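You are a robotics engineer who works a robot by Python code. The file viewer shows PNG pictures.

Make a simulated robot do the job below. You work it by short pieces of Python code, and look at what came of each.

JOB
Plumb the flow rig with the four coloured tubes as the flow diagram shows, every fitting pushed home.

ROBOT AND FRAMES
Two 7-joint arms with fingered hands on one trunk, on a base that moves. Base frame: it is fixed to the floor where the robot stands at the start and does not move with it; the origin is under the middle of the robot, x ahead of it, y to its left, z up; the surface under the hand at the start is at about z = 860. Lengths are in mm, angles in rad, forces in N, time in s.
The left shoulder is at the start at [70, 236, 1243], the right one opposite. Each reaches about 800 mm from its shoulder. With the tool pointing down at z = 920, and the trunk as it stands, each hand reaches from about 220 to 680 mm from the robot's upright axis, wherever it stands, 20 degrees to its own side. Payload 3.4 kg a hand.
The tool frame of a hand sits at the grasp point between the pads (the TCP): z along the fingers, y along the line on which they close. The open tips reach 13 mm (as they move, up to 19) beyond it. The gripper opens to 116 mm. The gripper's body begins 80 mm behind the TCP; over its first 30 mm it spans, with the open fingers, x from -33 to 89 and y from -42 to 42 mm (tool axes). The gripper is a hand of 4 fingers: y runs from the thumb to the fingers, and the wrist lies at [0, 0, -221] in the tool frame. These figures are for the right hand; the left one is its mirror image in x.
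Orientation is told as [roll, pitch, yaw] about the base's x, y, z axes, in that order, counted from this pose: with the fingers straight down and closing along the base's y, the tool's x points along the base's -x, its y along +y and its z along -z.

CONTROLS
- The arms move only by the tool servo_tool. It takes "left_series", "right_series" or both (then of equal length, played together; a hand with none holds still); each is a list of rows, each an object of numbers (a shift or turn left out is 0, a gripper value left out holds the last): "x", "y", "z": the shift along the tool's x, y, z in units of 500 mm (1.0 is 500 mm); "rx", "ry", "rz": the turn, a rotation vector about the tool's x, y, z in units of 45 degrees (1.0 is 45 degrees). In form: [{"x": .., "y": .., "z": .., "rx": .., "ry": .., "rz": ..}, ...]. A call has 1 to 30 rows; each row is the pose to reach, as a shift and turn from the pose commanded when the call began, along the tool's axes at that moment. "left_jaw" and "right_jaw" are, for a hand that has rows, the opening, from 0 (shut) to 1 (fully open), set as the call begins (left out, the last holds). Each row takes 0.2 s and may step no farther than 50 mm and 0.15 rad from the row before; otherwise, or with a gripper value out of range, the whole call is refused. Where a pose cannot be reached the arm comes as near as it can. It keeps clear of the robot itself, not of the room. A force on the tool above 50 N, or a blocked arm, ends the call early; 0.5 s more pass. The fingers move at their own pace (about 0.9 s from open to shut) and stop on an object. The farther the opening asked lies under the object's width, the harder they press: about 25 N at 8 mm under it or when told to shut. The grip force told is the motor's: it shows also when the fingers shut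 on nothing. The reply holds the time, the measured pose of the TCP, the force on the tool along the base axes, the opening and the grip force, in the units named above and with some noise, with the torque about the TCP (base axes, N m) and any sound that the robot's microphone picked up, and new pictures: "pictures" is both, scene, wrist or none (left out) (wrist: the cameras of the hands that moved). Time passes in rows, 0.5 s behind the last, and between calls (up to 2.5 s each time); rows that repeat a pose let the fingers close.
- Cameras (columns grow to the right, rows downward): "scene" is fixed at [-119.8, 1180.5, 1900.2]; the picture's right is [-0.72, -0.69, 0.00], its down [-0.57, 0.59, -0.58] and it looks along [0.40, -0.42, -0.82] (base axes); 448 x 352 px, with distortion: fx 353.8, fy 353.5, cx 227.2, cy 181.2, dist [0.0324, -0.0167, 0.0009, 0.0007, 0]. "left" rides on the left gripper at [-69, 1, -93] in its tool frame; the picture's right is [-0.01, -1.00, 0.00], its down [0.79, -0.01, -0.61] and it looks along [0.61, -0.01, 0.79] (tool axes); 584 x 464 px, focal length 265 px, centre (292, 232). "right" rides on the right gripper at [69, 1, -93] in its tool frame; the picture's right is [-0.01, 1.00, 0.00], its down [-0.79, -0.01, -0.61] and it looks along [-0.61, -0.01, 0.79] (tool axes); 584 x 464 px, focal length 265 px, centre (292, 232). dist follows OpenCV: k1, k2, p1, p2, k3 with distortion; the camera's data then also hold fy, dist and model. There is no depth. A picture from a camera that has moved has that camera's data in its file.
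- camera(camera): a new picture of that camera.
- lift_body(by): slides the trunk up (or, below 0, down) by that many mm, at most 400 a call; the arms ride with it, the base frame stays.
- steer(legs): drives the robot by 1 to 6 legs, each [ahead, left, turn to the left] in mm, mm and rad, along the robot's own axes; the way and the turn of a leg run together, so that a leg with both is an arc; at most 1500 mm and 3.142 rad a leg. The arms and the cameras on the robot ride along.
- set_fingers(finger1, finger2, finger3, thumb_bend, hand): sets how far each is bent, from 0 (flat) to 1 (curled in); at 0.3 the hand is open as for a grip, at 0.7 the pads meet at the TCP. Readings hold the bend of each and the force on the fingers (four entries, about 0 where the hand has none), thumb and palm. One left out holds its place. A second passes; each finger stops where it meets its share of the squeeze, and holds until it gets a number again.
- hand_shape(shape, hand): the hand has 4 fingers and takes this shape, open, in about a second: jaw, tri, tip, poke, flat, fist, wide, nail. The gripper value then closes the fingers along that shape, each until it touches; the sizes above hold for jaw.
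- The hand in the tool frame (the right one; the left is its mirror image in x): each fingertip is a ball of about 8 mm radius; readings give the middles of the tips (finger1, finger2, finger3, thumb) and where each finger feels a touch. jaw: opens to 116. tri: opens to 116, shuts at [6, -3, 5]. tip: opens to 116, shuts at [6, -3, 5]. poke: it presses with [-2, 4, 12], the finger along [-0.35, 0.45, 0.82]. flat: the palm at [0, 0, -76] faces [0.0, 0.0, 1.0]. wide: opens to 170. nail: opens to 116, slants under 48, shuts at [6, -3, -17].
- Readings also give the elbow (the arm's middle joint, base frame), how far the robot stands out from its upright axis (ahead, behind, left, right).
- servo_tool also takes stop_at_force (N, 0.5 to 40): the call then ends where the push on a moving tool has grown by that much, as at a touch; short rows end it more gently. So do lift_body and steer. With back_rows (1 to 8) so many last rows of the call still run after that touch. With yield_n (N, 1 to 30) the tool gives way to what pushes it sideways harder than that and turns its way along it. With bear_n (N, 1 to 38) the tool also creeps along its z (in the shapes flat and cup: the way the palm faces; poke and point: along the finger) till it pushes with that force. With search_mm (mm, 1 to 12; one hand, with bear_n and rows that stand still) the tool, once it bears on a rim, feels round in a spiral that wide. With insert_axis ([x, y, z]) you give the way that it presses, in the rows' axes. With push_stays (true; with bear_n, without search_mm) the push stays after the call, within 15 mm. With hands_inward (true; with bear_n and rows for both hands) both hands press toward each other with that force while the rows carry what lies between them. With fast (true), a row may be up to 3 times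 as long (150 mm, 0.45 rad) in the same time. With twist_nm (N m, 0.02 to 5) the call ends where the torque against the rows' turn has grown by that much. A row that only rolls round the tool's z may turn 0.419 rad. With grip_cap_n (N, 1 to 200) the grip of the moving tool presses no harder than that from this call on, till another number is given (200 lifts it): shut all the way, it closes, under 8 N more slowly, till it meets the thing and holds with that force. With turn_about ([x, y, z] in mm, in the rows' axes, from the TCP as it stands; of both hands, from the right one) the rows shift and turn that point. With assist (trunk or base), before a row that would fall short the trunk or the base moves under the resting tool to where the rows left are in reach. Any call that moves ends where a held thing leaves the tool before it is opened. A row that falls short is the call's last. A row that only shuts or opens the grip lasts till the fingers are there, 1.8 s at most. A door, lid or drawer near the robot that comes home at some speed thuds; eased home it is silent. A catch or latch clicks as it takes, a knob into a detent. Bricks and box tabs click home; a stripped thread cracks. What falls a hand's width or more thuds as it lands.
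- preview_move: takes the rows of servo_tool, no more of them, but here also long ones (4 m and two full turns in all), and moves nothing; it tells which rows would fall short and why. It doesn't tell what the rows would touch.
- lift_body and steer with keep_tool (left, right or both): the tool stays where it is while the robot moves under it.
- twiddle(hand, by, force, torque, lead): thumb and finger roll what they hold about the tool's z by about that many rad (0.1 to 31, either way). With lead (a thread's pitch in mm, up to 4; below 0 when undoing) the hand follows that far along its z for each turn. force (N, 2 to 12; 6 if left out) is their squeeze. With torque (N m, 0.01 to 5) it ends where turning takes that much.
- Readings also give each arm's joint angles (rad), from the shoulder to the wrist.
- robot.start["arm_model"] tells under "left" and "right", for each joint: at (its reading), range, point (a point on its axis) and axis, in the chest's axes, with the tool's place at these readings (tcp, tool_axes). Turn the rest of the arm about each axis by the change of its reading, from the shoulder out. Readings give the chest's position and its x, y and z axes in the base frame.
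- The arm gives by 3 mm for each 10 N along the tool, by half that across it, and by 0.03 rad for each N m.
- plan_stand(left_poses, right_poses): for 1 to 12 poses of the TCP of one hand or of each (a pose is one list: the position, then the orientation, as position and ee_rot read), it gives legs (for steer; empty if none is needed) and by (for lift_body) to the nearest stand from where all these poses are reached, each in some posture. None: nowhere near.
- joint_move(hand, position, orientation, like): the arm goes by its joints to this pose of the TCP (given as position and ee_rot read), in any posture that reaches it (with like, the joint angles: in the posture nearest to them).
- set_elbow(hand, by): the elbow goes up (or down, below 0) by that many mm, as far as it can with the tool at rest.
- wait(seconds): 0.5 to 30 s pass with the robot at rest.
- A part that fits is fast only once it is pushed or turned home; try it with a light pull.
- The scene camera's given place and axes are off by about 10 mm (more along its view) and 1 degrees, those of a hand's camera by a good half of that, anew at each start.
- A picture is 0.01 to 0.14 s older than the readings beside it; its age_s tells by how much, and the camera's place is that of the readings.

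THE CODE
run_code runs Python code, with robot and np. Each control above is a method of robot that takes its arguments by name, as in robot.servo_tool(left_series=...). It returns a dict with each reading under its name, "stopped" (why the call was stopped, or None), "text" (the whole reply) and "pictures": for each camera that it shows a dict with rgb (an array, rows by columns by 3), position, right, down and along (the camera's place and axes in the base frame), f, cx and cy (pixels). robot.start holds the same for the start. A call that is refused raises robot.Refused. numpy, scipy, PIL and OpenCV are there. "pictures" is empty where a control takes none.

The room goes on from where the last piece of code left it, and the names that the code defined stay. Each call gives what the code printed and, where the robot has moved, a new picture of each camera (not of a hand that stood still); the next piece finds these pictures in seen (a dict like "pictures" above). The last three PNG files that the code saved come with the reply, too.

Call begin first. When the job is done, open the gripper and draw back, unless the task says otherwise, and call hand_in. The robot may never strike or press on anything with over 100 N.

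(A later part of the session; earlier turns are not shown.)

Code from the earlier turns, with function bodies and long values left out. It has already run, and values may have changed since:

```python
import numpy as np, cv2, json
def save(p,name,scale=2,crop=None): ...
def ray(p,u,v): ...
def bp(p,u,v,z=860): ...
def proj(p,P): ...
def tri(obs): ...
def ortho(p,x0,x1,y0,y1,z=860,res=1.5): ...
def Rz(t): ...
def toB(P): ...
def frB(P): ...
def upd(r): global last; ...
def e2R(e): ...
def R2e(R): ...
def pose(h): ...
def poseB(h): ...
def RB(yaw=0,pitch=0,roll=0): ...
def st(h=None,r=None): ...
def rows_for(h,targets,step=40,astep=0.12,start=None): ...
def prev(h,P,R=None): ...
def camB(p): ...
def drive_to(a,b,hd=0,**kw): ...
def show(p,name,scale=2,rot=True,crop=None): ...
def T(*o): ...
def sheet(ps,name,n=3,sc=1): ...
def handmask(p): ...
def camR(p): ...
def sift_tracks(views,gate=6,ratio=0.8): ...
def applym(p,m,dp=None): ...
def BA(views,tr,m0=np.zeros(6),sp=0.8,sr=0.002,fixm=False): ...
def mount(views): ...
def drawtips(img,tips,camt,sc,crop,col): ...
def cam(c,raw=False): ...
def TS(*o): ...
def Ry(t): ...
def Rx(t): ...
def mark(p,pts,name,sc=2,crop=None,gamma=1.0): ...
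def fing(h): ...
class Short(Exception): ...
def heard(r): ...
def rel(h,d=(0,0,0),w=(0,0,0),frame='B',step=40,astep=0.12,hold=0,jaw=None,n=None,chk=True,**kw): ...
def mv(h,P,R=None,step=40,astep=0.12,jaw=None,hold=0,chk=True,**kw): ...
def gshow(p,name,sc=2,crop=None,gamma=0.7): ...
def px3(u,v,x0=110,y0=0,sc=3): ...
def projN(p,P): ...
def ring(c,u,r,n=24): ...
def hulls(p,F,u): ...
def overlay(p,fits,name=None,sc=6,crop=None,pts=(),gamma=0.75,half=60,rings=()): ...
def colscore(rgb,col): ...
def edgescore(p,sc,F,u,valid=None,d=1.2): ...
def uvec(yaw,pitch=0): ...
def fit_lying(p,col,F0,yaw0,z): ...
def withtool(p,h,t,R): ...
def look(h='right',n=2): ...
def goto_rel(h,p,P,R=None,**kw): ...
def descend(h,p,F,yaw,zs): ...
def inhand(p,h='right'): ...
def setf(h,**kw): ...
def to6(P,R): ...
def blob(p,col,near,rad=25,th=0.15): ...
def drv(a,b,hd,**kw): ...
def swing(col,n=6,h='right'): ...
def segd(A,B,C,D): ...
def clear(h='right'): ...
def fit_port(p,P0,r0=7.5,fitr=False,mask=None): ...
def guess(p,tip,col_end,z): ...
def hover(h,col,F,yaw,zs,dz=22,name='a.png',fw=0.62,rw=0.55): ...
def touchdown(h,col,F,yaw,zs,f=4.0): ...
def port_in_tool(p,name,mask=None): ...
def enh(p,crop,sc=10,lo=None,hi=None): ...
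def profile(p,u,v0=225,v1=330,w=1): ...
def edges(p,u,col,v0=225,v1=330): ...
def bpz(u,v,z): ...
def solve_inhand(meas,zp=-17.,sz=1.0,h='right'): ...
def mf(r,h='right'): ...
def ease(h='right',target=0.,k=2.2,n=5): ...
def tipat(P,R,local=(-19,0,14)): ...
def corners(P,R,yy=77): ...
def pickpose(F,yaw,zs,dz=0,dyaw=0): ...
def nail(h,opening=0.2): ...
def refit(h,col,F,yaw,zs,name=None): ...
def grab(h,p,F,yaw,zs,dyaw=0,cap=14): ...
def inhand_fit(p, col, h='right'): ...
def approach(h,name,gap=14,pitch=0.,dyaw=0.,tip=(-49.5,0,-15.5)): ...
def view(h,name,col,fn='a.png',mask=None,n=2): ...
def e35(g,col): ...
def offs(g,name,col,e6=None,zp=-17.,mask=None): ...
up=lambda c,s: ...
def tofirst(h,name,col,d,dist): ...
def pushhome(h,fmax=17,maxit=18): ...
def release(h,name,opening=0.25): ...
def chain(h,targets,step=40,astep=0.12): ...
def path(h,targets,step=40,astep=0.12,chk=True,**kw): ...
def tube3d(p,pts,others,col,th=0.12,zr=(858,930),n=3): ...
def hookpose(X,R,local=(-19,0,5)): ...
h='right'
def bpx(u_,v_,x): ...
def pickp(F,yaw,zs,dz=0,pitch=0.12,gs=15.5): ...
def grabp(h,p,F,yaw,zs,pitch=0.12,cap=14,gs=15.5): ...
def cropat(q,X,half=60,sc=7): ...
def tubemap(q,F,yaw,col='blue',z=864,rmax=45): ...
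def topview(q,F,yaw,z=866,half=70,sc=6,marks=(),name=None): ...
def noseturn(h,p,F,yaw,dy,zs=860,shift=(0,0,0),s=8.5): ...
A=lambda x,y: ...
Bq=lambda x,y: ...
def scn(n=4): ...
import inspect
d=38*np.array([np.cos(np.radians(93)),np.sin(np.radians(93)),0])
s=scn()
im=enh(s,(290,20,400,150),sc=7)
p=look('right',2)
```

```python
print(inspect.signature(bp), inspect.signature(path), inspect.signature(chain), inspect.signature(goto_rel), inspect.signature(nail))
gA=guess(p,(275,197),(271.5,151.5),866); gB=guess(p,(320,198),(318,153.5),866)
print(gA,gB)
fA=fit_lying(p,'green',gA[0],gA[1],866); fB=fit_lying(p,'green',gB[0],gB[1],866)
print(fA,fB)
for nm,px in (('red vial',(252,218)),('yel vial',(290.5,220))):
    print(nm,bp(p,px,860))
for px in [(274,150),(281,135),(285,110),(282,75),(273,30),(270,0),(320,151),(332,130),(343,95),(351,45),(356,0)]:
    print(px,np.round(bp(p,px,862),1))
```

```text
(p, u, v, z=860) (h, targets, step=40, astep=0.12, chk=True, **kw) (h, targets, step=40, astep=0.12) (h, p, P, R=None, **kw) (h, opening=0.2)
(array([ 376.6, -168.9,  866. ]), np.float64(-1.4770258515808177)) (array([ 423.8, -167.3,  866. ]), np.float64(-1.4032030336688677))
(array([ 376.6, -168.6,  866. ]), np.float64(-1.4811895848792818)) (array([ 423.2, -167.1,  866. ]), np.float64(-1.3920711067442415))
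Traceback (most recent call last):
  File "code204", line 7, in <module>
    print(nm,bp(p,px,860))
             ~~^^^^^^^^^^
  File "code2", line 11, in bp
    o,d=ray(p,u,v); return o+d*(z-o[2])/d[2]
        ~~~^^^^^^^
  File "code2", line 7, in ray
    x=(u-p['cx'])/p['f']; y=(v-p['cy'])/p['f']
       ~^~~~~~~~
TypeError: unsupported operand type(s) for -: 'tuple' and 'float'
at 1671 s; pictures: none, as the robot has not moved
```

```python
for nm,px in (('red vial',(252,218)),('yel vial',(290.5,220))):
    print(nm,bp(p,*px,860))
for px in [(274,150),(281,135),(285,110),(282,75),(273,30),(270,0),(320,151),(332,130),(343,95),(351,45),(356,0)]:
    print(px,np.round(bp(p,*px,862),1))
print('board corner',bp(p,357,211,862), bp(p,500,0,862))
print(pickpose(fB[0],fB[1],860,0)); print(pickp(fB[0],fB[1],860,0,0.15))
topview(p,(fA[0]+fB[0])/2,np.radians(-85),z=866,half=90,sc=5,name='t.png')
```

```text
red vial [ 351.9 -215.5  860. ]
yel vial [ 396.5 -215.3  860. ]
(274, 150) [ 375.4 -133.1  862. ]
(281, 135) [ 381.6 -118.4  862. ]
(285, 110) [384.3 -96.5 862. ]
(282, 75) [380.5 -69.8 862. ]
(273, 30) [372.5 -40.8 862. ]
(270, 0) [369.9 -23.8 862. ]
(320, 151) [ 419.9 -131.1  862. ]
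(332, 130) [ 428.5 -110.8  862. ]
(343, 95) [433.3 -81.2 862. ]
(351, 45) [433.2 -46.1 862. ]
(356, 0) [431.5 -19.8 862. ]
board corner [ 470.3 -196.7  862. ] [534.5 -13.1 862. ]
(array([ 417.1, -133.2,  852. ]), array([[-0.2,  1. ,  0. ],
       [ 1. ,  0.2,  0. ],
       [ 0. ,  0. , -1. ]]))
(array([ 416.7, -130.9,  855. ]), array([[-0.2,  1. , -0. ],
       [ 1. ,  0.2,  0.1],
       [ 0.1,  0. , -1. ]]))
at 1671 s; pictures: t.png
```

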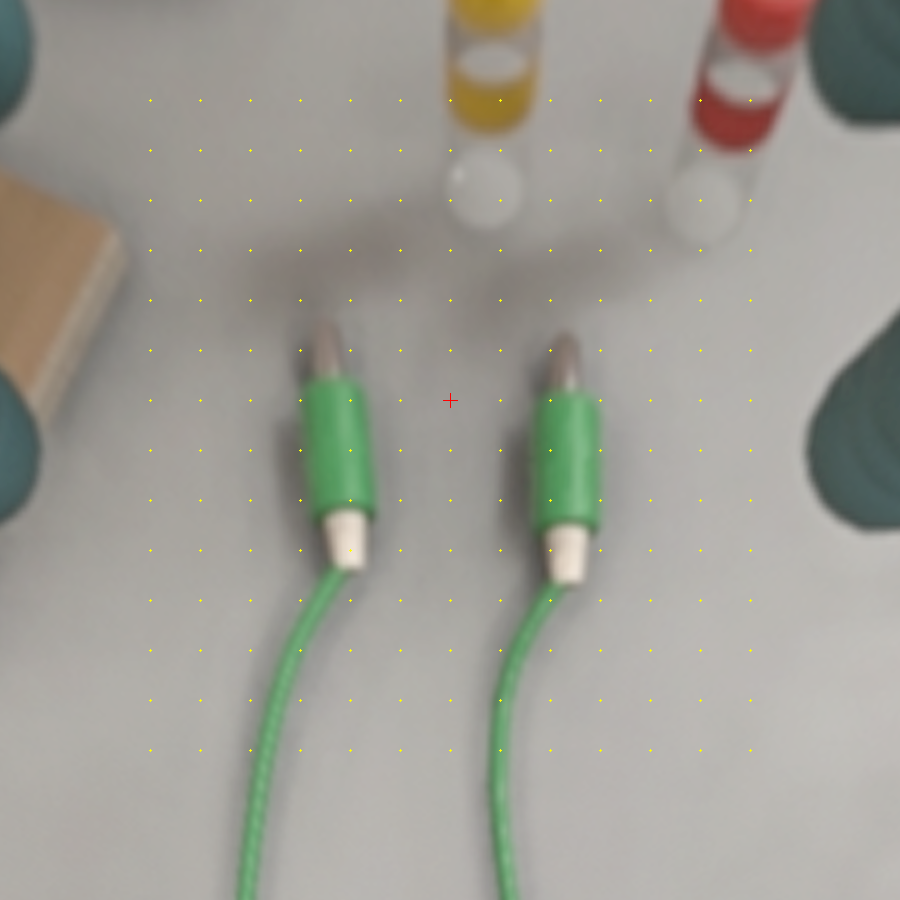

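```python
FA,yA=fA; FB,yB=fB
n=np.array([np.cos(yA),np.sin(yA),0])
R=RB(yA,0.15,0)
ball=FA-14*n; ball[2]=869.2
def tcp_for(pt,R,off): return pt-R@np.array(off,float)
P=tcp_for(ball,R,(-19,0,5))
print(P)
mv(h,P+np.array([0,0,60]),R,step=25,jaw=0.2)
st(h); fing(h)
mv(h,P+np.array([0,0,22]),R,step=10)
st(h)
p=look('right',2); gshow(p,'r.png',sc=2)
```

```text
[ 373.7 -136.7  877. ]
right B [ 375.7 -136.4  937.3] rpy [ -0.1   8.5 -84.9] F [ 0.3 -0.1 -0.4] w 26.3 g 4.0 elb [ 215.5  -82.5 1400.7] q [1.309, 1.761, -2.321, 1.41, 2.124, -0.667, -0.574]
base [ 63.4 399.8] 0.238 chest z 1415.1 t 1672.6 stopped None
tips [[19.5, 17.6, 3.8], [-19.4, 19.1, 4.4], [-18.4, -19.0, 4.1], [19.7, -19.4, 4.5]] ff [0.0, 0.0, 0.0, 0.0, 0.0, 0.0] bend [0.63, 0.63, 0.63, 0.61] T [-0.0, -0.03, 0.01]
right B [ 374.5 -136.4  899.3] rpy [  0.4   8.7 -84.9] F [ 0.5 -0.2 -0.7] w 22.8 g 0.0 elb [ 261.8  -77.8 1386.5] q [1.25, 1.555, -2.513, 1.262, 2.581, -0.527, -0.864]
base [ 63.4 399.8] 0.238 chest z 1415.3 t 1674.0 stopped None
at 1674 s; pictures: scene, right, r.png
```

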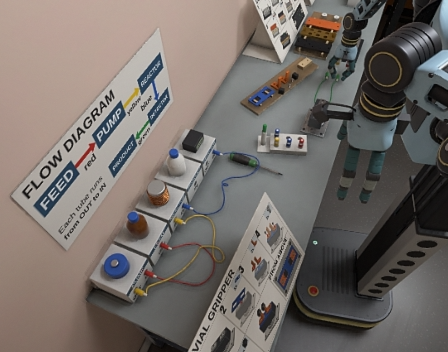

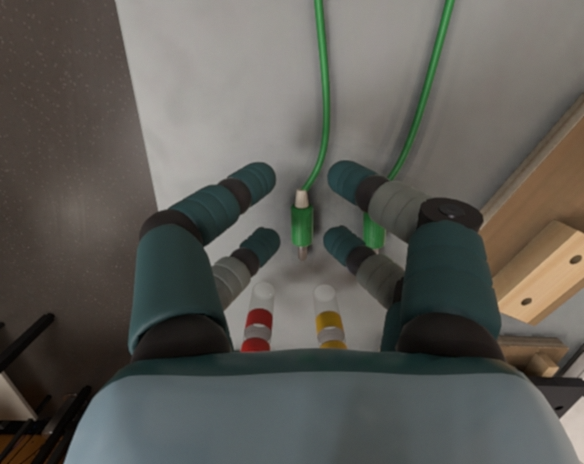

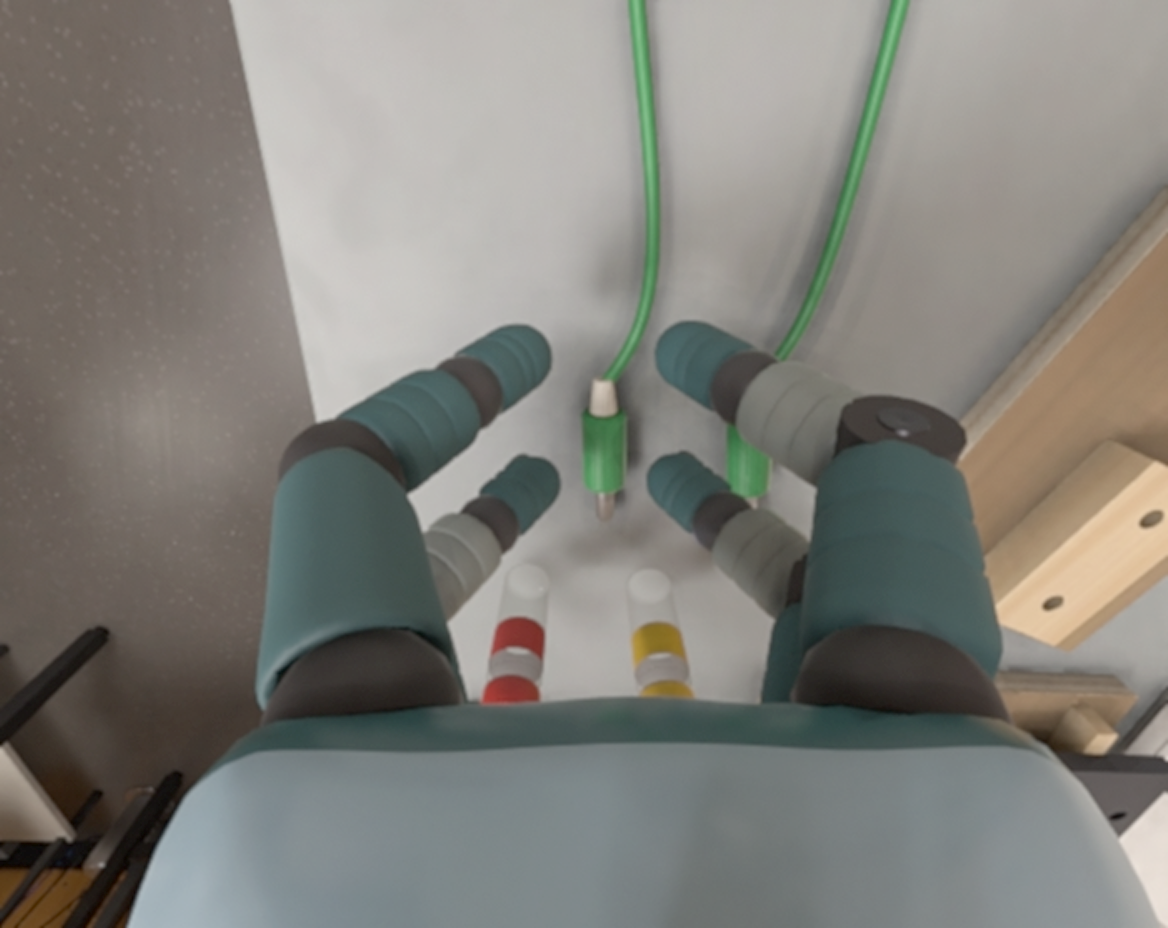

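```python
print([np.round(j['range'],2) for j in robot.start['arm_model']['right']['joints']] if 'joints' in robot.start['arm_model']['right'] else robot.start['arm_model']['right'].keys())
mv(h,P,R,step=4,stop_at_force=3,jaw=0.17)
st(h); fing(h)
rel(h,(0,0,0),jaw=0.125,hold=2)
rel(h,(-24,6,0),step=3,stop_at_force=3)
st(h); fing(h)
p=look('right',1); gshow(p,'r.png',sc=2)
```

```text
dict_keys(['at', 'range', 'point', 'axis', 'slides', 'tcp', 'tool_axes'])
right B [ 371.6 -137.3  876.8] rpy [ -0.1   8.7 -85. ] F [ 0.5 -0.5 -0.1] w 20.1 g 0.0 elb [ 280.9  -65.8 1366.5] q [0.998, 1.443, -2.379, 1.164, 2.813, -0.51, -1.011]
base [ 63.4 399.8] 0.238 chest z 1415.0 t 1675.7 stopped None
tips [[19.4, 17.0, 3.5], [-19.2, 16.7, 3.6], [-19.4, -17.8, 4.2], [18.7, -17.1, 3.7]] ff [0.1, 0.0, 0.0, 0.0, 0.0, 0.0] bend [0.64, 0.64, 0.63, 0.63] T [0.0, -0.02, 0.0]
STOPPED stopped in row 7 (right hand): the force on the tool changed by as much as was asked; the commanded pose now lies on the row's line, as far along as the tool got
right B [ 360.6 -133.8  876.9] rpy [ -0.3   8.7 -84.9] F [-1.1 -0.6 -0.3] w 14.0 g 0.1 elb [ 272.3  -71.7 1372.8] q [0.951, 1.489, -2.309, 1.218, 2.745, -0.487, -0.977]
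base [ 63.4 399.8] 0.238 chest z 1413.2 t 1678.6 stopped stopped in row 7 (right hand): the force on the tool changed by as much as was asked; the commanded pose now lies on the row's line, as far along as the tool got
Traceback (most recent call last):
  File "code207", line 5, in <module>
    rel(h,(-24,6,0),step=3,stop_at_force=3)
    ~~~^^^^^^^^^^^^^^^^^^^^^^^^^^^^^^^^^^^^
  File "code26", line 18, in rel
    if r['stopped'] or np.linalg.norm(e)>7: st(h); raise Short(str(e))
                                                   ^^^^^^^^^^^^^^^^^^^
Short: [12.8 -2.7  0.1]
at 1679 s; pictures: scene, right
```

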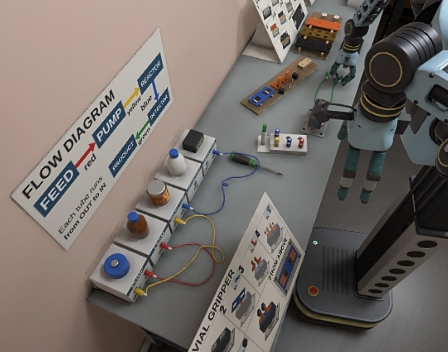

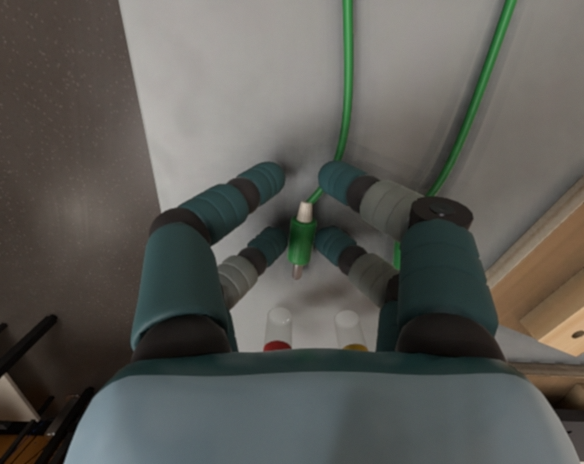

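```python
rel(h,(0,0,1.5),step=3)
rel(h,(-13,4,0),step=3,stop_at_force=5)
st(h); fing(h)
rel(h,(0,0,0),jaw=0.2,hold=2)
rel(h,(0,0,55),step=12)
st(h)
p=look('right',2); gshow(p,'r.png',sc=2)
print(robot.start['arm_model']['right']['range'])
```

```text
right B [ 348.2 -129.9  878. ] rpy [ -0.3   8.7 -84.9] F [-0.1 -0.8  0.6] w 14.5 g 0.0 elb [ 265.4  -72.1 1375.8] q [0.942, 1.518, -2.309, 1.269, 2.73, -0.456, -0.981]
base [ 63.4 399.8] 0.238 chest z 1413.2 t 1680.7 stopped None
tips [[19.4, 15.6, 4.1], [-18.9, 15.0, 4.9], [-18.4, -15.0, 5.1], [19.5, -15.9, 5.1]] ff [0.0, 0.1, 0.0, 0.0, 0.0, 0.0] bend [0.65, 0.65, 0.65, 0.65] T [-0.04, -0.05, 0.01]
right B [ 347.6 -129.9  931.7] rpy [ -0.3   8.7 -84.9] F [-0.4  0.3  0.4] w 22.4 g 0.0 elb [ 215.9  -87.6 1416.2] q [0.976, 1.763, -2.122, 1.475, 2.26, -0.559, -0.661]
base [ 63.4 399.8] 0.238 chest z 1413.2 t 1683.4 stopped None
[[-1.15192, 2.96706], [-0.40143, 2.56563], [-2.56563, 2.56563], [0.03491, 2.51327], [-2.86234, 2.86234], [-2.00713, 2.00713], [-3.00197, 3.00197]]
at 1683 s; pictures: scene, right, r.png
```

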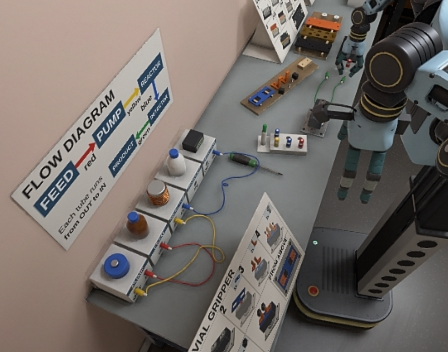

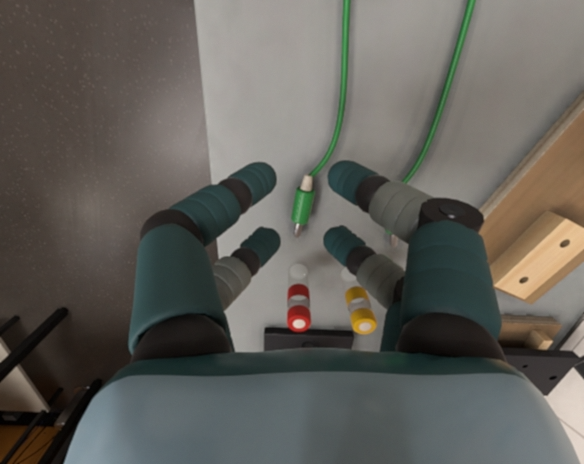

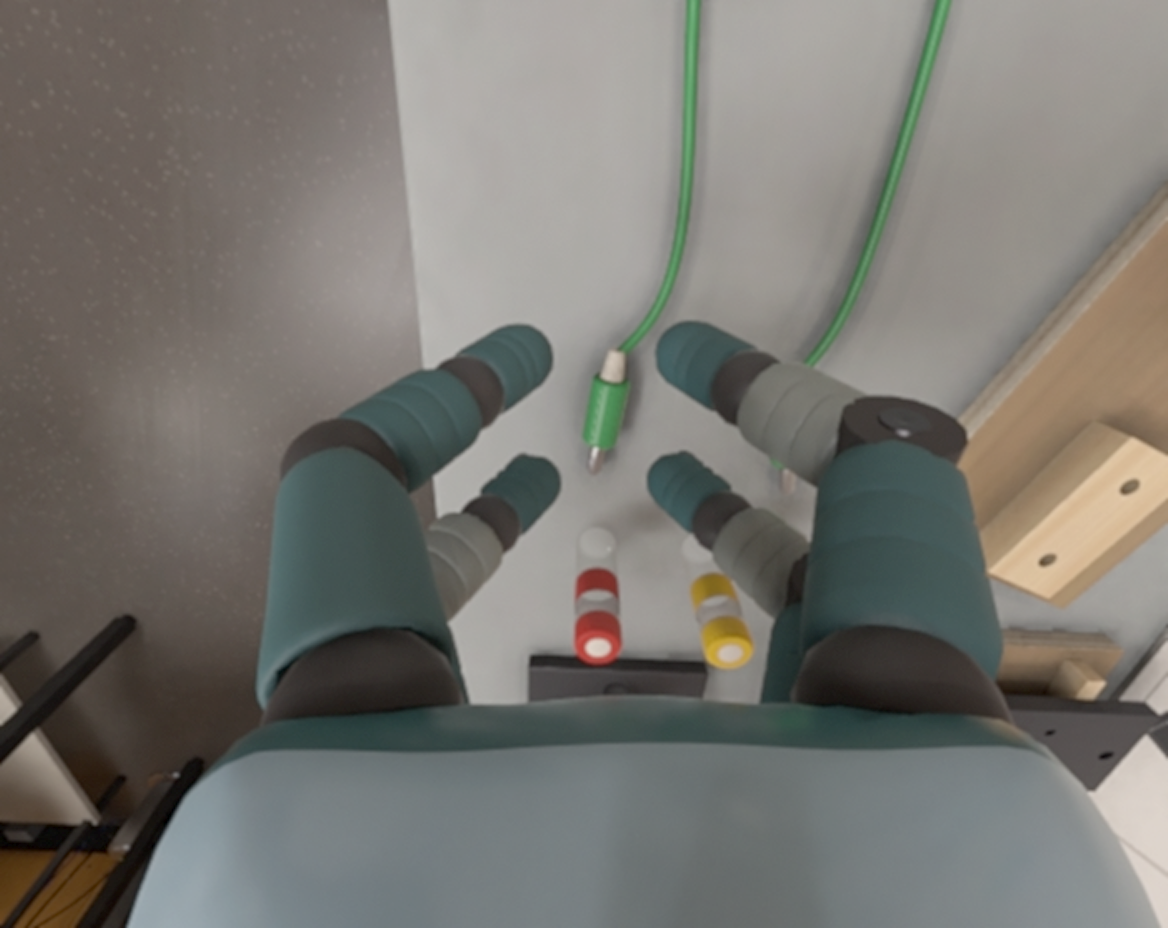

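```python
gA=guess(p,(297,236),(307.5,175),866); fA=fit_lying(p,'green',gA[0],gA[1],866); print(gA,fA,np.degrees(fA[1]))
FA,yA=fA
P0,R0=pickp(FA,yA,860,0,0.15); print(P0)
d2r=np.radians
def W(a,b,z,yaw,pitch=0,roll=0): return (np.array([a,b,z],float),RB(d2r(yaw),pitch,roll))
up_=[(P0,R0),(P0+[0,0,40],R0),W(380,-100,1000,-85,0),W(410,-100,1390,-55,-0.7)]
over=[W(430,200,1400,-10,-0.7),W(500,510,1400,25,-0.7)]
down=[W(500,510,1280,20,-0.6),W(360,520,1100,10,-0.3),W(400,560,950,0,0),W(460,560,865,0,0.1)]
print(chain(h,up_+over+down,step=45,astep=0.14))
```

```text
(array([ 350.7, -164. ,  866. ]), np.float64(-1.6432661126073642)) (array([ 350.4, -163.9,  866. ]), np.float64(-1.67600373809831)) -96.02794064118254
[ 354.3 -127.3  855. ]
Traceback (most recent call last):
  File "code209", line 9, in <module>
    print(chain(h,up_+over+down,step=45,astep=0.14))
          ~~~~~^^^^^^^^^^^^^^^^^^^^^^^^^^^^^^^^^^^^
  File "code99", line 8, in chain
    print(len(rows),robot.preview_move(**{h+'_series':rows})['text'].split('\n')[0])
                    ~~~~~~~~~~~~~~~~~~^^^^^^^^^^^^^^^^^^^^^^
Refused: the rows must be a list of 1 to 30 entries
at 1683 s; pictures: none, as the robot has not moved
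```

```python
chain(h,up_+over+down,step=130,astep=0.45)
```

```text
19 right hand would fall short: row 8, 9, 10, 11, 12, 13, 14, 15, 16, 17, 18, 19 (row 8: joint 4 at its end (1 is at the shoulder); short by 39.0 mm and 0.105 rad; the last pose is in reach with the trunk moved by -100.0 mm; with assist the robot looks for a place from which the rows are in reach)
at 1683 s; pictures: scene
```

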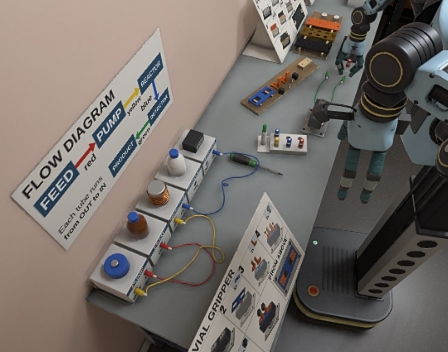

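```python
AM=robot.start['arm_model']['right']
for k in AM: print(k,np.round(np.array(AM[k],float),3).tolist() if k!='slides' else AM[k])
r=robot.wait(seconds=0.5)
print({k:r[k] for k in r if k not in('pictures','text')})
```

```text
at [2.008, 0.14, -1.185, 1.741, 2.102, -1.895, 0.204]
range [[-1.152, 2.967], [-0.401, 2.566], [-2.566, 2.566], [0.035, 2.513], [-2.862, 2.862], [-2.007, 2.007], [-3.002, 3.002]]
point [[68.0, -171.0, -0.1], [68.0, -237.9, -0.2], [141.5, -249.5, 34.4], [311.9, -250.0, 126.3], [318.2, -159.5, 171.2], [278.2, 31.9, 237.2], [278.3, 32.0, 182.2]]
axis [[0.0, -1.0, -0.002], [0.425, 0.001, -0.905], [0.896, -0.14, 0.421], [-0.441, -0.374, 0.816], [-0.194, 0.927, 0.32], [0.979, 0.204, 0.002], [0.002, 0.002, -1.0]]
slides [False, False, False, False, False, False, False]
tcp [278.6, 32.4, 15.8]
tool_axes [[-1.0, -0.001, -0.002], [-0.001, 1.0, 0.002], [0.002, 0.002, -1.0]]
{'stopped': None, 'time': 1683.9, 'left_position': [-13.5, 758.2, 1391.8], 'left_ee_rot': [0.003, 0.001, 0.606], 'left_contact_force': [0.8, 0.3, -0.2], 'left_mean force': [-0.12, 0.19, 0.12], 'left_torque': [0.01, 0.0, -0.01], 'left_gripper_width': 115.9, 'left_grasp_force': 0.1, 'left_shape': 'jaw', 'left_bend': [0.3, 0.3, 0.3, 0.3], 'left_finger forces': [0.0, 0.0, 0.0, 0.0, 0.0, 0.0], 'left_fingertips': [[-19.7, 65.9, 4.7], [18.5, 65.8, 5.4], [19.6, -65.3, 5.0], [-20.0, -66.3, 5.0]], 'left_joint angles': [0.398, 2.251, 0.265, 2.33, -0.63, 1.58, -0.857], 'left_elbow': [-318.2, 773.9, 1587.2], 'right_position': [371.0, 3.1, 931.7], 'right_ee_rot': [-0.005, 0.151, -1.115], 'right_contact_force': [0.1, 0.7, 1.1], 'right_mean force': [-0.19, 0.36, 0.32], 'right_torque': [-0.01, -0.02, 0.0], 'right_gripper_width': 22.4, 'right_grasp_force': 0.1, 'right_shape': 'jaw', 'right_bend': [0.62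, 0.62, 0.62, 0.63], 'right_finger forces': [0.0, 0.0, 0.0, 0.0, 0.0, 0.0], 'right_fingertips': [[18.5, 19.5, 4.2], [-18.9, 18.9, 4.8], [-18.8, -18.8, 5.7], [19.3, -18.7, 4.9]], 'right_joint angles': [0.977, 1.763, -2.124, 1.475, 2.262, -0.559, -0.663], 'right_elbow': [232.9, -4.5, 1416.2], 'trunk travel left (down, up)': [-919.0, 21.0], 'robot x, y, heading': [-83.9, 396.0, 0.604], 'stands out': [363.0, 263.0, 519.0, 670.0], 'chest position': [-85.8, 393.2, 1413.2], 'chest axes': [[0.8211, 0.5708, -0.0005], [-0.5708, 0.8211, 0.0009], [0.0009, -0.0004, 1.0]]}
at 1684 s; pictures: scene
```

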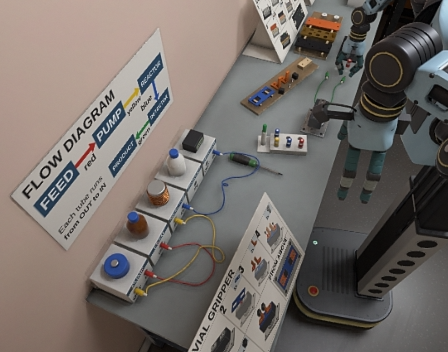

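```python
from scipy.spatial.transform import Rotation as Rot
_at=np.array(AM['at']); _pt=np.array(AM['point']); _ax=np.array(AM['axis']); _ax/=np.linalg.norm(_ax,axis=1)[:,None]
_rg=np.array(AM['range']); _tcp=np.array(AM['tcp']); _ta=np.array(AM['tool_axes']).T
def fk(q):
    Rm=np.eye(3); t=np.zeros(3); pts=[]; axs=[]
    for i in range(7):
        pts.append(Rm@_pt[i]+t); axs.append(Rm@_ax[i])
        Ri=Rot.from_rotvec(_ax[i]*(q[i]-_at[i])).as_matrix(); ti=_pt[i]-Ri@_pt[i]
        t=Rm@ti+t; Rm=Rm@Ri
    return Rm@_tcp+t,Rm@_ta,np.array(pts),np.array(axs)
def chestT(a,b,hd,z):
    c,s_=np.cos(hd),np.sin(hd); return np.array([a,b,z],float),np.array([[c,-s_,0],[s_,c,0],[0,0,1]])
def ikstep(q,P,R,C,it=30):
    o,Rc_=C; Pl=Rc_.T@(P-o); Rl=Rc_.T@R; q=q.copy(); mid=_rg.mean(1); half=(_rg[:,1]-_rg[:,0])/2
    for k in range(it):
        p_,R_,pts,axs=fk(q)
        e=np.r_[(Pl-p_)/300,Rot.from_matrix(Rl@R_.T).as_rotvec()]
        J=np.vstack([np.cross(axs,p_-pts).T/300,axs.T])
        Jp=J.T@np.linalg.inv(J@J.T+1e-4*np.eye(6))
        u=(q-mid)/half
        g=-0.08*u**7
        dq=Jp@e+(np.eye(7)-Jp@J)@g
        q=np.clip(q+np.clip(dq,-0.2,0.2),_rg[:,0]+0.03,_rg[:,1]-0.03)
    p_,R_,pts,axs=fk(q)
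    return q,np.linalg.norm(Pl-p_),pts@Rc_.T+o
from scipy.spatial.transform import Slerp
def interp(ws,step=60):
    out=[ws[0]]
    for (Pa,Ra),(Pb,Rb) in zip(ws[:-1],ws[1:]):
        n_=max(1,int(np.ceil(max(np.linalg.norm(Pb-Pa)/step,np.linalg.norm(Rot.from_matrix(Rb@Ra.T).as_rotvec())/0.2))))
        sl=Slerp([0,1],Rot.from_matrix([Ra,Rb]))
        for k in range(1,n_+1): out.append((Pa+(Pb-Pa)*k/n_,sl(k/n_).as_matrix()))
    return out
qn=np.array(r['right_joint angles'])
C=chestT(63.4-2.8,399.8-1.9,0.241,1413.2)
p_,R_,pts,axs=fk(qn); print(C[1]@p_+C[0], pts@C[1].T+C[0])
def sim(ws,C,q0,pr=True):
    q=q0.copy(); worst=9
    for P_,R_ in interp(ws):
        q,e,pts=ikstep(q,P_,R_,C)
        m=np.minimum(q-_rg[:,0],_rg[:,1]-q); worst=min(worst,m.min()-e/50)
        if pr: print(np.round(P_),np.round(q,2).tolist(),round(e,1),'m%.2f j%d'%(m.min(),m.argmin()+1),'elb',np.round(pts[3]))
    return worst
up_=[(P0,R0),(P0+[0,0,40],R0),W(380,-100,1000,-85,0),W(420,-100,1390,-70,0)]
over=[W(480,200,1400,-20,0),W(520,510,1400,15,-0.1)]
down=[W(520,510,1280,10,-0.1),W(380,520,1100,10,-0.1),W(420,560,950,0,0),W(460,560,865,0,0.1)]
sim(up_+over+down,C,qn)
```

```text
[ 346.6 -131.5  933.1] [[ 167.4  248.1 1413.1]
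 [ 183.4  183.1 1413. ]
 [ 190.   101.8 1421.8]
 [ 217.6  -89.8 1415.9]
 [ 260.7 -133.  1335.2]
 [ 349.9 -165.1 1151.9]
 [ 349.1 -156.7 1097.5]]
[ 354. -127.  855.] [0.28, 1.45, -1.62, 1.19, 2.72, -0.44, -0.81] 0.0 m0.14 j5 elb [ 263.  -73. 1352.]
[ 354. -127.  895.] [0.32, 1.6, -1.63, 1.36, 2.62, -0.43, -0.71] 0.0 m0.25 j5 elb [ 254.  -82. 1392.]
[ 367. -114.  948.] [0.26, 1.79, -1.47, 1.63, 2.15, -0.42, -0.32] 0.0 m0.71 j5 elb [ 244.  -84. 1443.]
[ 380. -100. 1000.] [0.17, 1.96, -1.29, 1.85, 1.89, -0.45, -0.08] 0.0 m0.60 j2 elb [ 241.  -74. 1491.]
[ 386. -100. 1056.] [0.31, 2.11, -1.32, 1.94, 1.95, -0.57, -0.17] 0.0 m0.45 j2 elb [ 215.  -65. 1527.]
[ 391. -100. 1111.] [0.48, 2.24, -1.31, 2.0, 1.97, -0.75, -0.24] 0.0 m0.33 j2 elb [ 178.  -57. 1547.]
[ 397. -100. 1167.] [0.68, 2.32, -1.27, 2.02, 1.96, -0.99, -0.28] 0.0 m0.25 j2 elb [ 141.  -53. 1547.]
[ 403. -100. 1223.] [0.87, 2.34, -1.19, 2.01, 1.94, -1.25, -0.3] 0.0 m0.23 j2 elb [ 114.  -56. 1531.]
[ 409. -100. 1279.] [0.99, 2.32, -1.06, 1.95, 1.95, -1.48, -0.32] 0.0 m0.25 j2 elb [ 107.  -60. 1516.]
[ 414. -100. 1334.] [0.97, 2.29, -0.89, 1.86, 2.0, -1.65, -0.36] 0.0 m0.27 j2 elb [ 114.  -60. 1520.]
[ 420. -100. 1390.] [0.84, 2.3, -0.69, 1.73, 2.08, -1.75, -0.42] 0.0 m0.25 j6 elb [ 127.  -53. 1542.]
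[ 430.  -50. 1392.] [0.81, 2.29, -0.6, 1.85, 2.13, -1.74, -0.4] 0.0 m0.26 j6 elb [ 133.  -52. 1546.]
[ 440.    0. 1393.] [0.75, 2.25, -0.46, 1.94, 2.17, -1.73, -0.38] 0.0 m0.27 j6 elb [ 147.  -53. 1550.]
[ 450.   50. 1395.] [0.63, 2.21, -0.29, 2.0, 2.22, -1.72, -0.36] 0.0 m0.29 j6 elb [ 169.  -52. 1555.]
[ 460.  100. 1397.] [0.45, 2.16, -0.06, 2.03, 2.25, -1.7, -0.34] 0.0 m0.31 j6 elb [ 199.  -48. 1562.]
[ 470.  150. 1398.] [0.2, 2.15, 0.22, 2.03, 2.28, -1.67, -0.34] 0.0 m0.34 j6 elb [ 234.  -36. 1571.]
[ 480.  200. 1400.] [-0.07, 2.19, 0.51, 1.99, 2.3, -1.64, -0.35] 0.0 m0.36 j6 elb [ 270.  -17. 1581.]
[ 487.  252. 1400.] [-0.3, 2.26, 0.76, 1.95, 2.29, -1.61, -0.32] 0.0 m0.31 j2 elb [ 304.    7. 1587.]
[ 493.  303. 1400.] [-0.51, 2.35, 0.98, 1.89, 2.27, -1.6, -0.3] 0.0 m0.21 j2 elb [ 338.   38. 1589.]
[ 500.  355. 1400.] [-0.67, 2.48, 1.15, 1.79, 2.22, -1.6, -0.3] 0.0 m0.09 j2 elb [ 368.   76. 1587.]
[ 507.  407. 1400.] [-0.83, 2.54, 1.32, 1.66, 2.15, -1.63, -0.31] 23.4 m0.03 j2 elb [ 393.   98. 1570.]
[ 513.  458. 1400.] [-0.92, 2.54, 1.4, 1.54, 2.09, -1.64, -0.36] 76.5 m0.03 j2 elb [ 404.  101. 1555.]
[ 520.  510. 1400.] [-0.97, 2.54, 1.43, 1.44, 2.05, -1.63, -0.42] 134.7 m0.03 j2 elb [ 410.  102. 1546.]
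[ 520.  510. 1340.] [-1.06, 2.54, 1.39, 1.54, 1.97, -1.52, -0.33] 124.0 m0.03 j2 elb [ 421.  105. 1527.]
[ 520.  510. 1280.] [-1.12, 2.54, 1.32, 1.62, 1.89, -1.41, -0.24] 121.3 m0.03 j2 elb [ 429.  106. 1511.]
[ 485.  512. 1235.] [-1.12, 2.54, 1.26, 1.76, 1.84, -1.31, -0.1] 119.8 m0.03 j2 elb [ 429.  106. 1509.]
[ 450.  515. 1190.] [-1.12, 2.54, 1.2, 1.89, 1.76, -1.21, 0.05] 130.3 m0.03 j2 elb [ 430.  106. 1508.]
[ 415.  518. 1145.] [-1.12, 2.54, 1.14, 1.99, 1.65, -1.12, 0.22] 151.9 m0.03 j2 elb [ 430.  105. 1506.]
[ 380.  520. 1100.] [-1.12, 2.54, 1.09, 2.08, 1.51, -1.05, 0.41] 183.9 m0.03 j2 elb [ 431.  105. 1505.]
[ 393.  533. 1050.] [-1.12, 2.54, 1.0, 2.0, 1.46, -0.96, 0.45] 229.8 m0.03 j2 elb [ 431.  104. 1503.]
[ 407.  547. 1000.] [-1.12, 2.54, 0.93, 1.92, 1.43, -0.86, 0.49] 279.4 m0.03 j2 elb [ 431.  103. 1501.]
[420. 560. 950.] [-1.12, 2.54, 0.85, 1.95, 1.41, -0.79, 0.49] 292.2 m0.03 j2 elb [ 432.  102. 1499.]
[440. 560. 908.] [-1.12, 2.54, 0.79, 1.86, 1.45, -0.69, 0.39] 326.4 m0.03 j2 elb [ 432.  101. 1497.]
[460. 560. 865.] [-1.12, 2.54, 0.73, 1.77, 1.52, -0.6, 0.28] 366.6 m0.03 j2 elb [ 432.  100. 1496.]
at 1684 s; pictures: none, as the robot has not moved
```

```python
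from scipy.interpolate import PchipInterpolator
def smooth(ws,N,ramp=0.3):
    Ps=np.array([w[0] for w in ws]); L=np.r_[0,np.cumsum(np.linalg.norm(np.diff(Ps,axis=0),axis=1))]
    fP=PchipInterpolator(L,Ps,axis=0); sl=Slerp(L,Rot.from_matrix([w[1] for w in ws]))
    t=(np.arange(N)+0.5)/N; v=np.minimum(1,np.minimum(t,1-t)/ramp); v=np.sin(v*np.pi/2)**2+0.03
    s_=np.cumsum(v); s_=np.minimum(s_/s_[-1]*L[-1],L[-1])
    out=[(fP(x),sl(x).as_matrix()) for x in s_]
    al=[ws[0]]+out
    print('rows',N,'max step',round(max(np.linalg.norm(b[0]-a[0]) for a,b in zip(al[:-1],al[1:])),1),'max turn',round(max(np.linalg.norm(Rot.from_matrix(b[1]@a[1].T).as_rotvec()) for a,b in zip(al[:-1],al[1:])),3))
    return out
def legUP(P0,R0): return [(P0,R0),(P0+[3,4,40],R0),W(385,-95,1020,-85,0),W(415,-95,1200,-75,-0.1),W(420,-95,1395,-65,-0.2)]
legOVER=[W(420,-95,1395,-65,-0.2),W(460,40,1402,-35,-0.2),W(520,170,1402,-10,-0.2)]
q=qn.copy()
def sim2(ws,C,q):
    for k,(P_,R_) in enumerate(interp(ws,90)):
        q,e,pts=ikstep(q,P_,R_,C,12)
        m=np.minimum(q-_rg[:,0],_rg[:,1]-q)
        print(np.round(P_),np.round(q,2).tolist(),round(e,1),'m%.2f j%d'%(m.min(),m.argmin()+1),'elb',np.round(pts[3]))
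    return q
q=sim2(legUP(P0,R0)+legOVER[1:],C,q)
C2=chestT(10,728,0.241,1413.2)
legDOWN=[W(470,500,1402,-10,-0.2),W(520,518,1285,-5,-0.15),W(430,505,1170,0,-0.1),W(345,505,1060,0,0),W(360,550,985,0,0),W(450,555,900,0,0.1),W(470,555,875,0,0.15)]
q=sim2(legDOWN,C2,q)
chain(h,legUP(P0,R0)+legOVER[1:],step=70,astep=0.3)
```

```text
[ 354. -127.  855.] [0.51, 1.44, -1.89, 1.19, 2.82, -0.43, -0.87] 0.0 m0.04 j5 elb [ 269.  -71. 1354.]
[ 357. -123.  895.] [0.58, 1.6, -1.87, 1.37, 2.56, -0.43, -0.66] 0.0 m0.30 j5 elb [ 253.  -82. 1392.]
[ 371. -109.  958.] [0.42, 1.81, -1.56, 1.67, 2.05, -0.46, -0.24] 0.0 m0.75 j2 elb [ 233.  -85. 1448.]
[ 385.  -95. 1020.] [0.34, 2.0, -1.37, 1.9, 1.82, -0.54, -0.04] 0.0 m0.56 j2 elb [ 222.  -75. 1498.]
[ 395.  -95. 1080.] [0.4, 2.16, -1.3, 2.0, 1.85, -0.66, -0.09] 0.0 m0.40 j2 elb [ 199.  -63. 1534.]
[ 405.  -95. 1140.] [0.5, 2.29, -1.22, 2.06, 1.89, -0.82, -0.16] 0.0 m0.28 j2 elb [ 170.  -51. 1557.]
[ 415.  -95. 1200.] [0.63, 2.37, -1.13, 2.08, 1.91, -1.01, -0.22] 0.0 m0.20 j2 elb [ 142.  -43. 1563.]
[ 417.  -95. 1265.] [0.79, 2.41, -1.02, 2.08, 1.92, -1.25, -0.28] 0.0 m0.15 j2 elb [ 112.  -41. 1556.]
[ 418.  -95. 1330.] [0.91, 2.4, -0.87, 2.02, 1.93, -1.49, -0.34] 0.0 m0.17 j2 elb [ 100.  -45. 1542.]
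[ 420.  -95. 1395.] [0.92, 2.36, -0.68, 1.92, 1.95, -1.68, -0.41] 0.0 m0.20 j2 elb [ 105.  -47. 1541.]
[ 433.  -50. 1397.] [0.91, 2.31, -0.58, 2.0, 1.98, -1.69, -0.43] 0.0 m0.26 j2 elb [ 116.  -53. 1537.]
[ 447.   -5. 1400.] [0.86, 2.25, -0.46, 2.06, 2.01, -1.69, -0.45] 0.0 m0.31 j2 elb [ 133.  -57. 1538.]
[ 460.   40. 1402.] [0.75, 2.19, -0.31, 2.1, 2.05, -1.68, -0.48] 0.0 m0.33 j6 elb [ 156.  -58. 1542.]
[ 480.   83. 1402.] [0.55, 2.13, -0.09, 2.09, 2.07, -1.65, -0.49] 0.0 m0.36 j6 elb [ 189.  -55. 1550.]
[ 500.  127. 1402.] [0.3, 2.13, 0.15, 2.06, 2.1, -1.59, -0.53] 0.0 m0.41 j6 elb [ 222.  -44. 1564.]
[ 520.  170. 1402.] [0.06, 2.18, 0.36, 2.01, 2.13, -1.53, -0.59] 0.0 m0.38 j2 elb [ 252.  -25. 1580.]
[ 470.  500. 1402.] [0.04, 2.17, 0.38, 2.01, 2.12, -1.54, -0.59] 0.0 m0.40 j2 elb [ 205.  304. 1576.]
[ 495.  509. 1344.] [-0.14, 2.15, 0.38, 2.02, 2.03, -1.4, -0.6] 0.0 m0.42 j2 elb [ 233.  307. 1566.]
[ 520.  518. 1285.] [-0.36, 2.16, 0.42, 1.98, 1.95, -1.27, -0.63] 0.0 m0.40 j2 elb [ 265.  318. 1555.]
[ 475.  512. 1228.] [-0.3, 2.02, 0.27, 2.19, 1.78, -1.22, -0.55] 0.0 m0.32 j4 elb [ 252.  292. 1525.]
[ 430.  505. 1170.] [-0.21, 1.88, 0.03, 2.35, 1.57, -1.18, -0.49] 0.0 m0.16 j4 elb [ 239.  271. 1489.]
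[ 388.  505. 1115.] [-0.27, 1.81, -0.11, 2.43, 1.38, -1.13, -0.4] 0.0 m0.08 j4 elb [ 239.  265. 1464.]
[ 345.  505. 1060.] [-0.49, 1.66, -0.1, 2.46, 1.13, -1.15, -0.33] 0.0 m0.06 j4 elb [ 232.  257. 1417.]
[360. 550. 985.] [-0.49, 1.66, -0.1, 2.29, 1.13, -1.15, -0.33] 117.4 m0.23 j4 elb [ 232.  257. 1417.]
[405. 552. 942.] [-0.49, 1.66, -0.1, 2.09, 1.13, -1.15, -0.33] 193.7 m0.43 j4 elb [ 232.  257. 1417.]
[450. 555. 900.] [-0.49, 1.66, -0.1, 1.91, 1.13, -1.15, -0.33] 273.4 m0.61 j4 elb [ 232.  257. 1417.]
[470. 555. 875.] [-0.49, 1.66, -0.1, 1.83, 1.13, -1.15, -0.33] 314.3 m0.66 j1 elb [ 232.  257. 1417.]
17 every row is in reach
at 1684 s; pictures: scene
```

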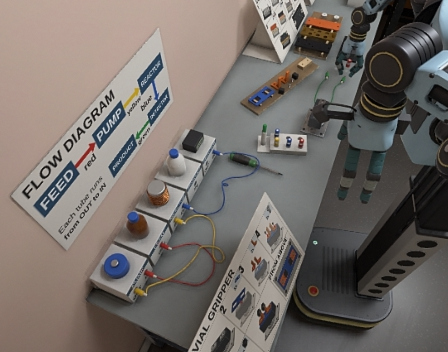

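```python
def now(): return robot.wait(seconds=0.5)['time']
Pn,Rn=poseB(h)
def run(ws,N,ramp=0.3,**kw):
    r=path(h,smooth(ws,N,ramp),step=49.5,astep=0.148,**kw); st(h); return r
run([(Pn,Rn)]+legUP(P0,R0)[2:],18)
run(legOVER,13,0.45)
r=drv(-10,730,0.238); st(h); print(clear(h))
```

```text
rows 18 max step 38.3 max turn 0.052
right B [ 419.7  -93.1 1398.1] rpy [  0.1 -11.7 -65.3] F [ 0.3  0.3 -0.2] w 22.2 g 0.1 elb [ 104.6  -43.9 1540.9] q [0.925, 2.372, -0.681, 1.92, 1.946, -1.677, -0.41]
base [ 63.4 399.8] 0.238 chest z 1413.5 t 1687.8 stopped None
rows 13 max step 38.5 max turn 0.143
right B [ 519.4  169.3 1401.4] rpy [  0.2 -11.3 -10. ] F [-0.1 -0.1 -0.4] w 22.2 g 0.0 elb [ 250.6  -24.5 1578.6] q [0.093, 2.176, 0.332, 2.018, 2.14, -1.529, -0.606]
base [ 63.4 399.8] 0.238 chest z 1412.1 t 1690.8 stopped None
base [-16.8 731.6] 13.7 None
right B [ 443.6  505.2 1400.7] rpy [  0.  -11.5 -10.2] F [ 0.  -0.4  0.9] w 22.2 g 0.0 elb [ 171.3  310.  1573.9] q [0.091, 2.18, 0.333, 2.019, 2.138, -1.527, -0.604]
base [-16.8 731.6] 0.239 chest z 1410.9 t 1693.8 stopped None
card clearance upper/fore/hand/cam [444, 516, 321, 386] reach 358
None
at 1694 s; pictures: scene, right, left
```

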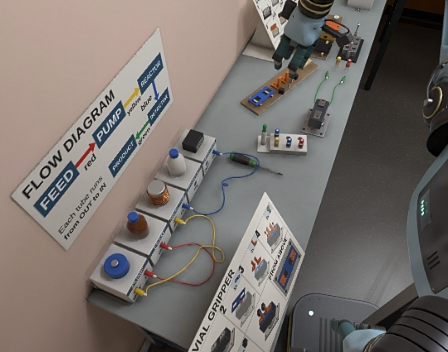

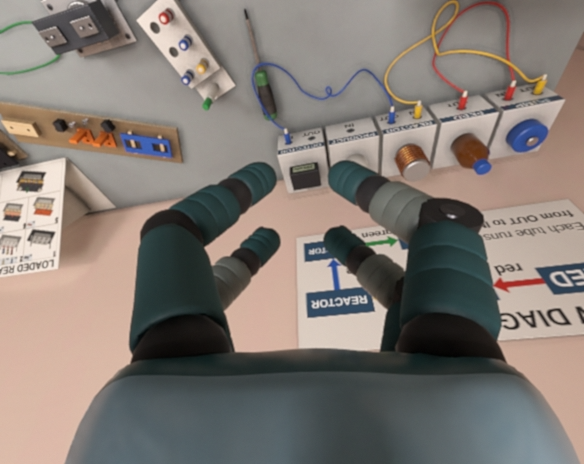

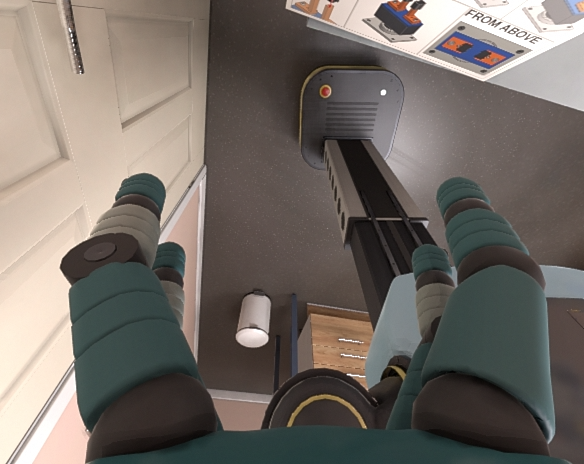

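```python
Pn,Rn=poseB(h)
def legDOWN(Pn,Rn): return [(Pn,Rn),W(515,520,1280,-5,-0.15),W(440,505,1170,0,-0.1),W(350,500,1060,0,0),W(360,545,985,0,0),W(440,555,915,0,0.1)]
chain(h,legDOWN(Pn,Rn)[1:],step=50,astep=0.3)
ws=legDOWN(Pn,Rn)
run(ws[:4],14); clear(h)
run(ws[3:],10); clear(h)
```

```text
14 every row is in reach
rows 14 max step 46.5 max turn 0.032
right B [ 349.6  498.9 1060.2] rpy [-0.1 -0.2  0. ] F [ 0.1 -0.1 -0.8] w 22.2 g 0.1 elb [ 248.5  300.4 1488.8] q [-0.569, 2.002, -0.08, 2.368, 1.318, -0.834, -0.325]
base [-16.8 731.6] 0.239 chest z 1412.4 t 1697.1 stopped None
card clearance upper/fore/hand/cam [445, 239, 181, 214] reach 275
rows 10 max step 29.5 max turn 0.026
right B [438.3 556.1 914.4] rpy [0.2 6.  0.1] F [-0.4  0.5  0.4] w 22.2 g 0.0 elb [ 223.   377.6 1206.2] q [0.262, 0.721, -0.632, 1.574, 0.815, -1.482, -0.873]
base [-16.8 731.6] 0.239 chest z 1408.0 t 1700.3 stopped None
card clearance upper/fore/hand/cam [357, 121, 120, 116] reach 448
at 1700 s; pictures: scene, right
```

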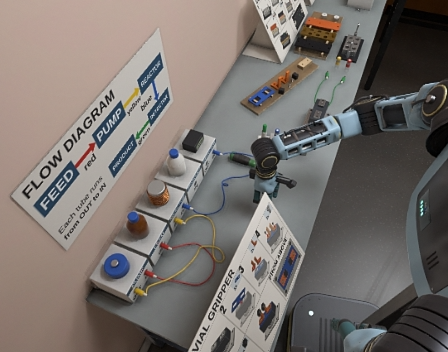

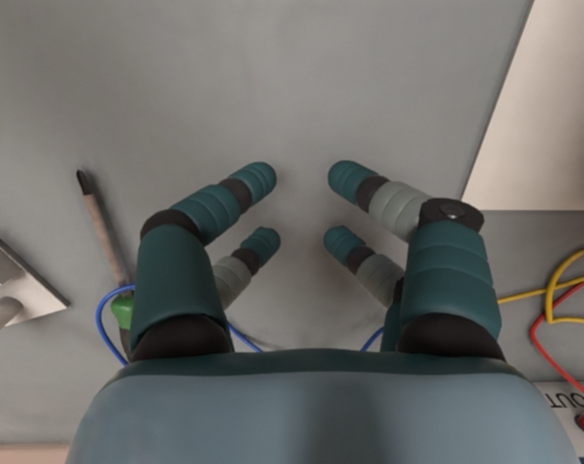

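```python
mv(h,np.array([440,520,1150.]),RB(0,0,0)); clear(h)
r=drv(66,400,0.238); st(h)
path(h,[W(440,20,1120,-45,0),W(370,-110,1020,-92,0.1)],step=35,astep=0.12); st(h)
nail(h,0.19); st(h); fing(h)
P0,R0=pickp(FA,yA,860,55,0.15)
mv(h,P0,R0,step=20); st(h)
print(refit(h,'green',FA,yA,860,'t.png'))
```

```text
card clearance upper/fore/hand/cam [426, 290, 153, 196] reach 334
base [ 62.9 410.3] 13.5 None
right B [ 521.2  196.9 1151.5] rpy [ 0.  -0.1  0.1] F [0.4 0.1 0. ] w 22.2 g 0.1 elb [ 317.2  -24.1 1312.1] q [0.41, 1.155, -0.398, 2.117, 1.264, -1.801, -0.658]
base [ 62.9 410.3] 0.236 chest z 1411.2 t 1704.7 stopped None
right B [ 371.5 -113.6 1019.4] rpy [  0.2   5.8 -92.2] F [ 0.   0.1 -0.5] w 22.3 g 0.1 elb [ 215.3  -66.  1496.9] q [0.412, 2.005, -1.51, 1.747, 2.241, -0.564, -0.403]
base [ 62.9 410.2] 0.236 chest z 1411.7 t 1708.2 stopped None
right B [ 371.2 -113.9 1019.6] rpy [  0.1   5.8 -92.1] F [-0.1 -0.4 -0.9] w 22.1 g 0.1 elb [ 215.3  -66.  1496.9] q [0.412, 2.005, -1.51, 1.749, 2.239, -0.564, -0.403]
base [ 62.9 410.2] 0.236 chest z 1411.7 t 1711.8 stopped None
tips [[18.6, 19.0, -18.2], [-18.6, 18.6, -18.2], [-19.3, -19.1, -17.6], [18.9, -18.5, -17.1]] ff [0.1, 0.1, 0.0, 0.1, 0.0, 0.0] bend [0.68, 0.67, 0.68, 0.48] T [-0.02, -0.0, 0.0]
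right B [ 353.4 -126.3  909.7] rpy [ -0.2   8.7 -95.9] F [ 0.1 -0.   0. ] w 22.1 g 0.1 elb [ 248.5  -70.6 1404.8] q [0.511, 1.649, -1.808, 1.379, 2.62, -0.463, -0.738]
base [ 62.9 410.2] 0.236 chest z 1411.7 t 1713.6 stopped None
fit [ 349.3 -162.8  867. ] -96.0 in tool [-41.2   0.8  36.2]
({'position': array([ 354.5,  -71.5, 1024.1]), 'right': array([ 1. , -0.1, -0. ]), 'down': array([-0.1, -0.9,  0.5]), 'along': array([-0.1, -0.5, -0.9]), 'f': 265.2, 'cx': 292.0, 'cy': 232.0, 'age_s': 0.124, 'rgb': array([[[ 79,  68,  62],
        [ 78,  67,  61],
        [ 80,  69,  62],
        ...,
        [128, 122, 115],
        [129, 123, 116],
        [129, 122, 115]],

       [[ 78,  67,  60],
        [ 78,  66,  60],
        [ 79,  67,  61],
        ...,
        [129, 122, 115],
        [128, 122, 115],
        [128, 121, 115]],

       [[ 78,  67,  61],
        [ 79,  67,  61],
        [ 78,  67,  61],
        ...,
        [128, 122, 115],
        [128, 122, 115],
        [127, 121, 114]],

       ...,

       [[ 25,  18,  15],
        [ 19,  13,  10],
        [ 11,   7,   5],
        ...,
        [ 52,  49,  47],
        [ 46,  43,  41],
        [ 47,  44,  43]],

       [[ 54,  46,  39],
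        [ 39,  31,  26],
        [ 23,  16,  13],
        ...,
        [ 66,  64,  61],
        [ 46,  43,  42],
        [ 46,  44,  43]],

       [[ 79,  69,  61],
        [ 59,  50,  43],
        [ 35,  27,  22],
        ...,
        [ 80,  78,  75],
        [ 47,  45,  43],
        [ 46,  45,  43]]], shape=(464, 584, 3), dtype=uint8), 'hand': 'right', 'tips': array([[ 18.6,  19. , -18.2],
       [-18.6,  18.6, -18.2],
       [-19.3, -19.1, -17.6],
       [ 18.9, -18.5, -17.1]]), 'spread': array([0.8, 0.9, 0.6]), 'tool': (array([ 352.3, -127.6,  908.9]), array([[ 0.1,  1. ,  0. ],
       [ 1. , -0.1,  0.1],
       [ 0.1, -0. , -1. ]]))}, array([ 349.3, -162.8,  867. ]), np.float64(-1.6757230051152543))
at 1714 s; pictures: scene, right, left, t.png
```

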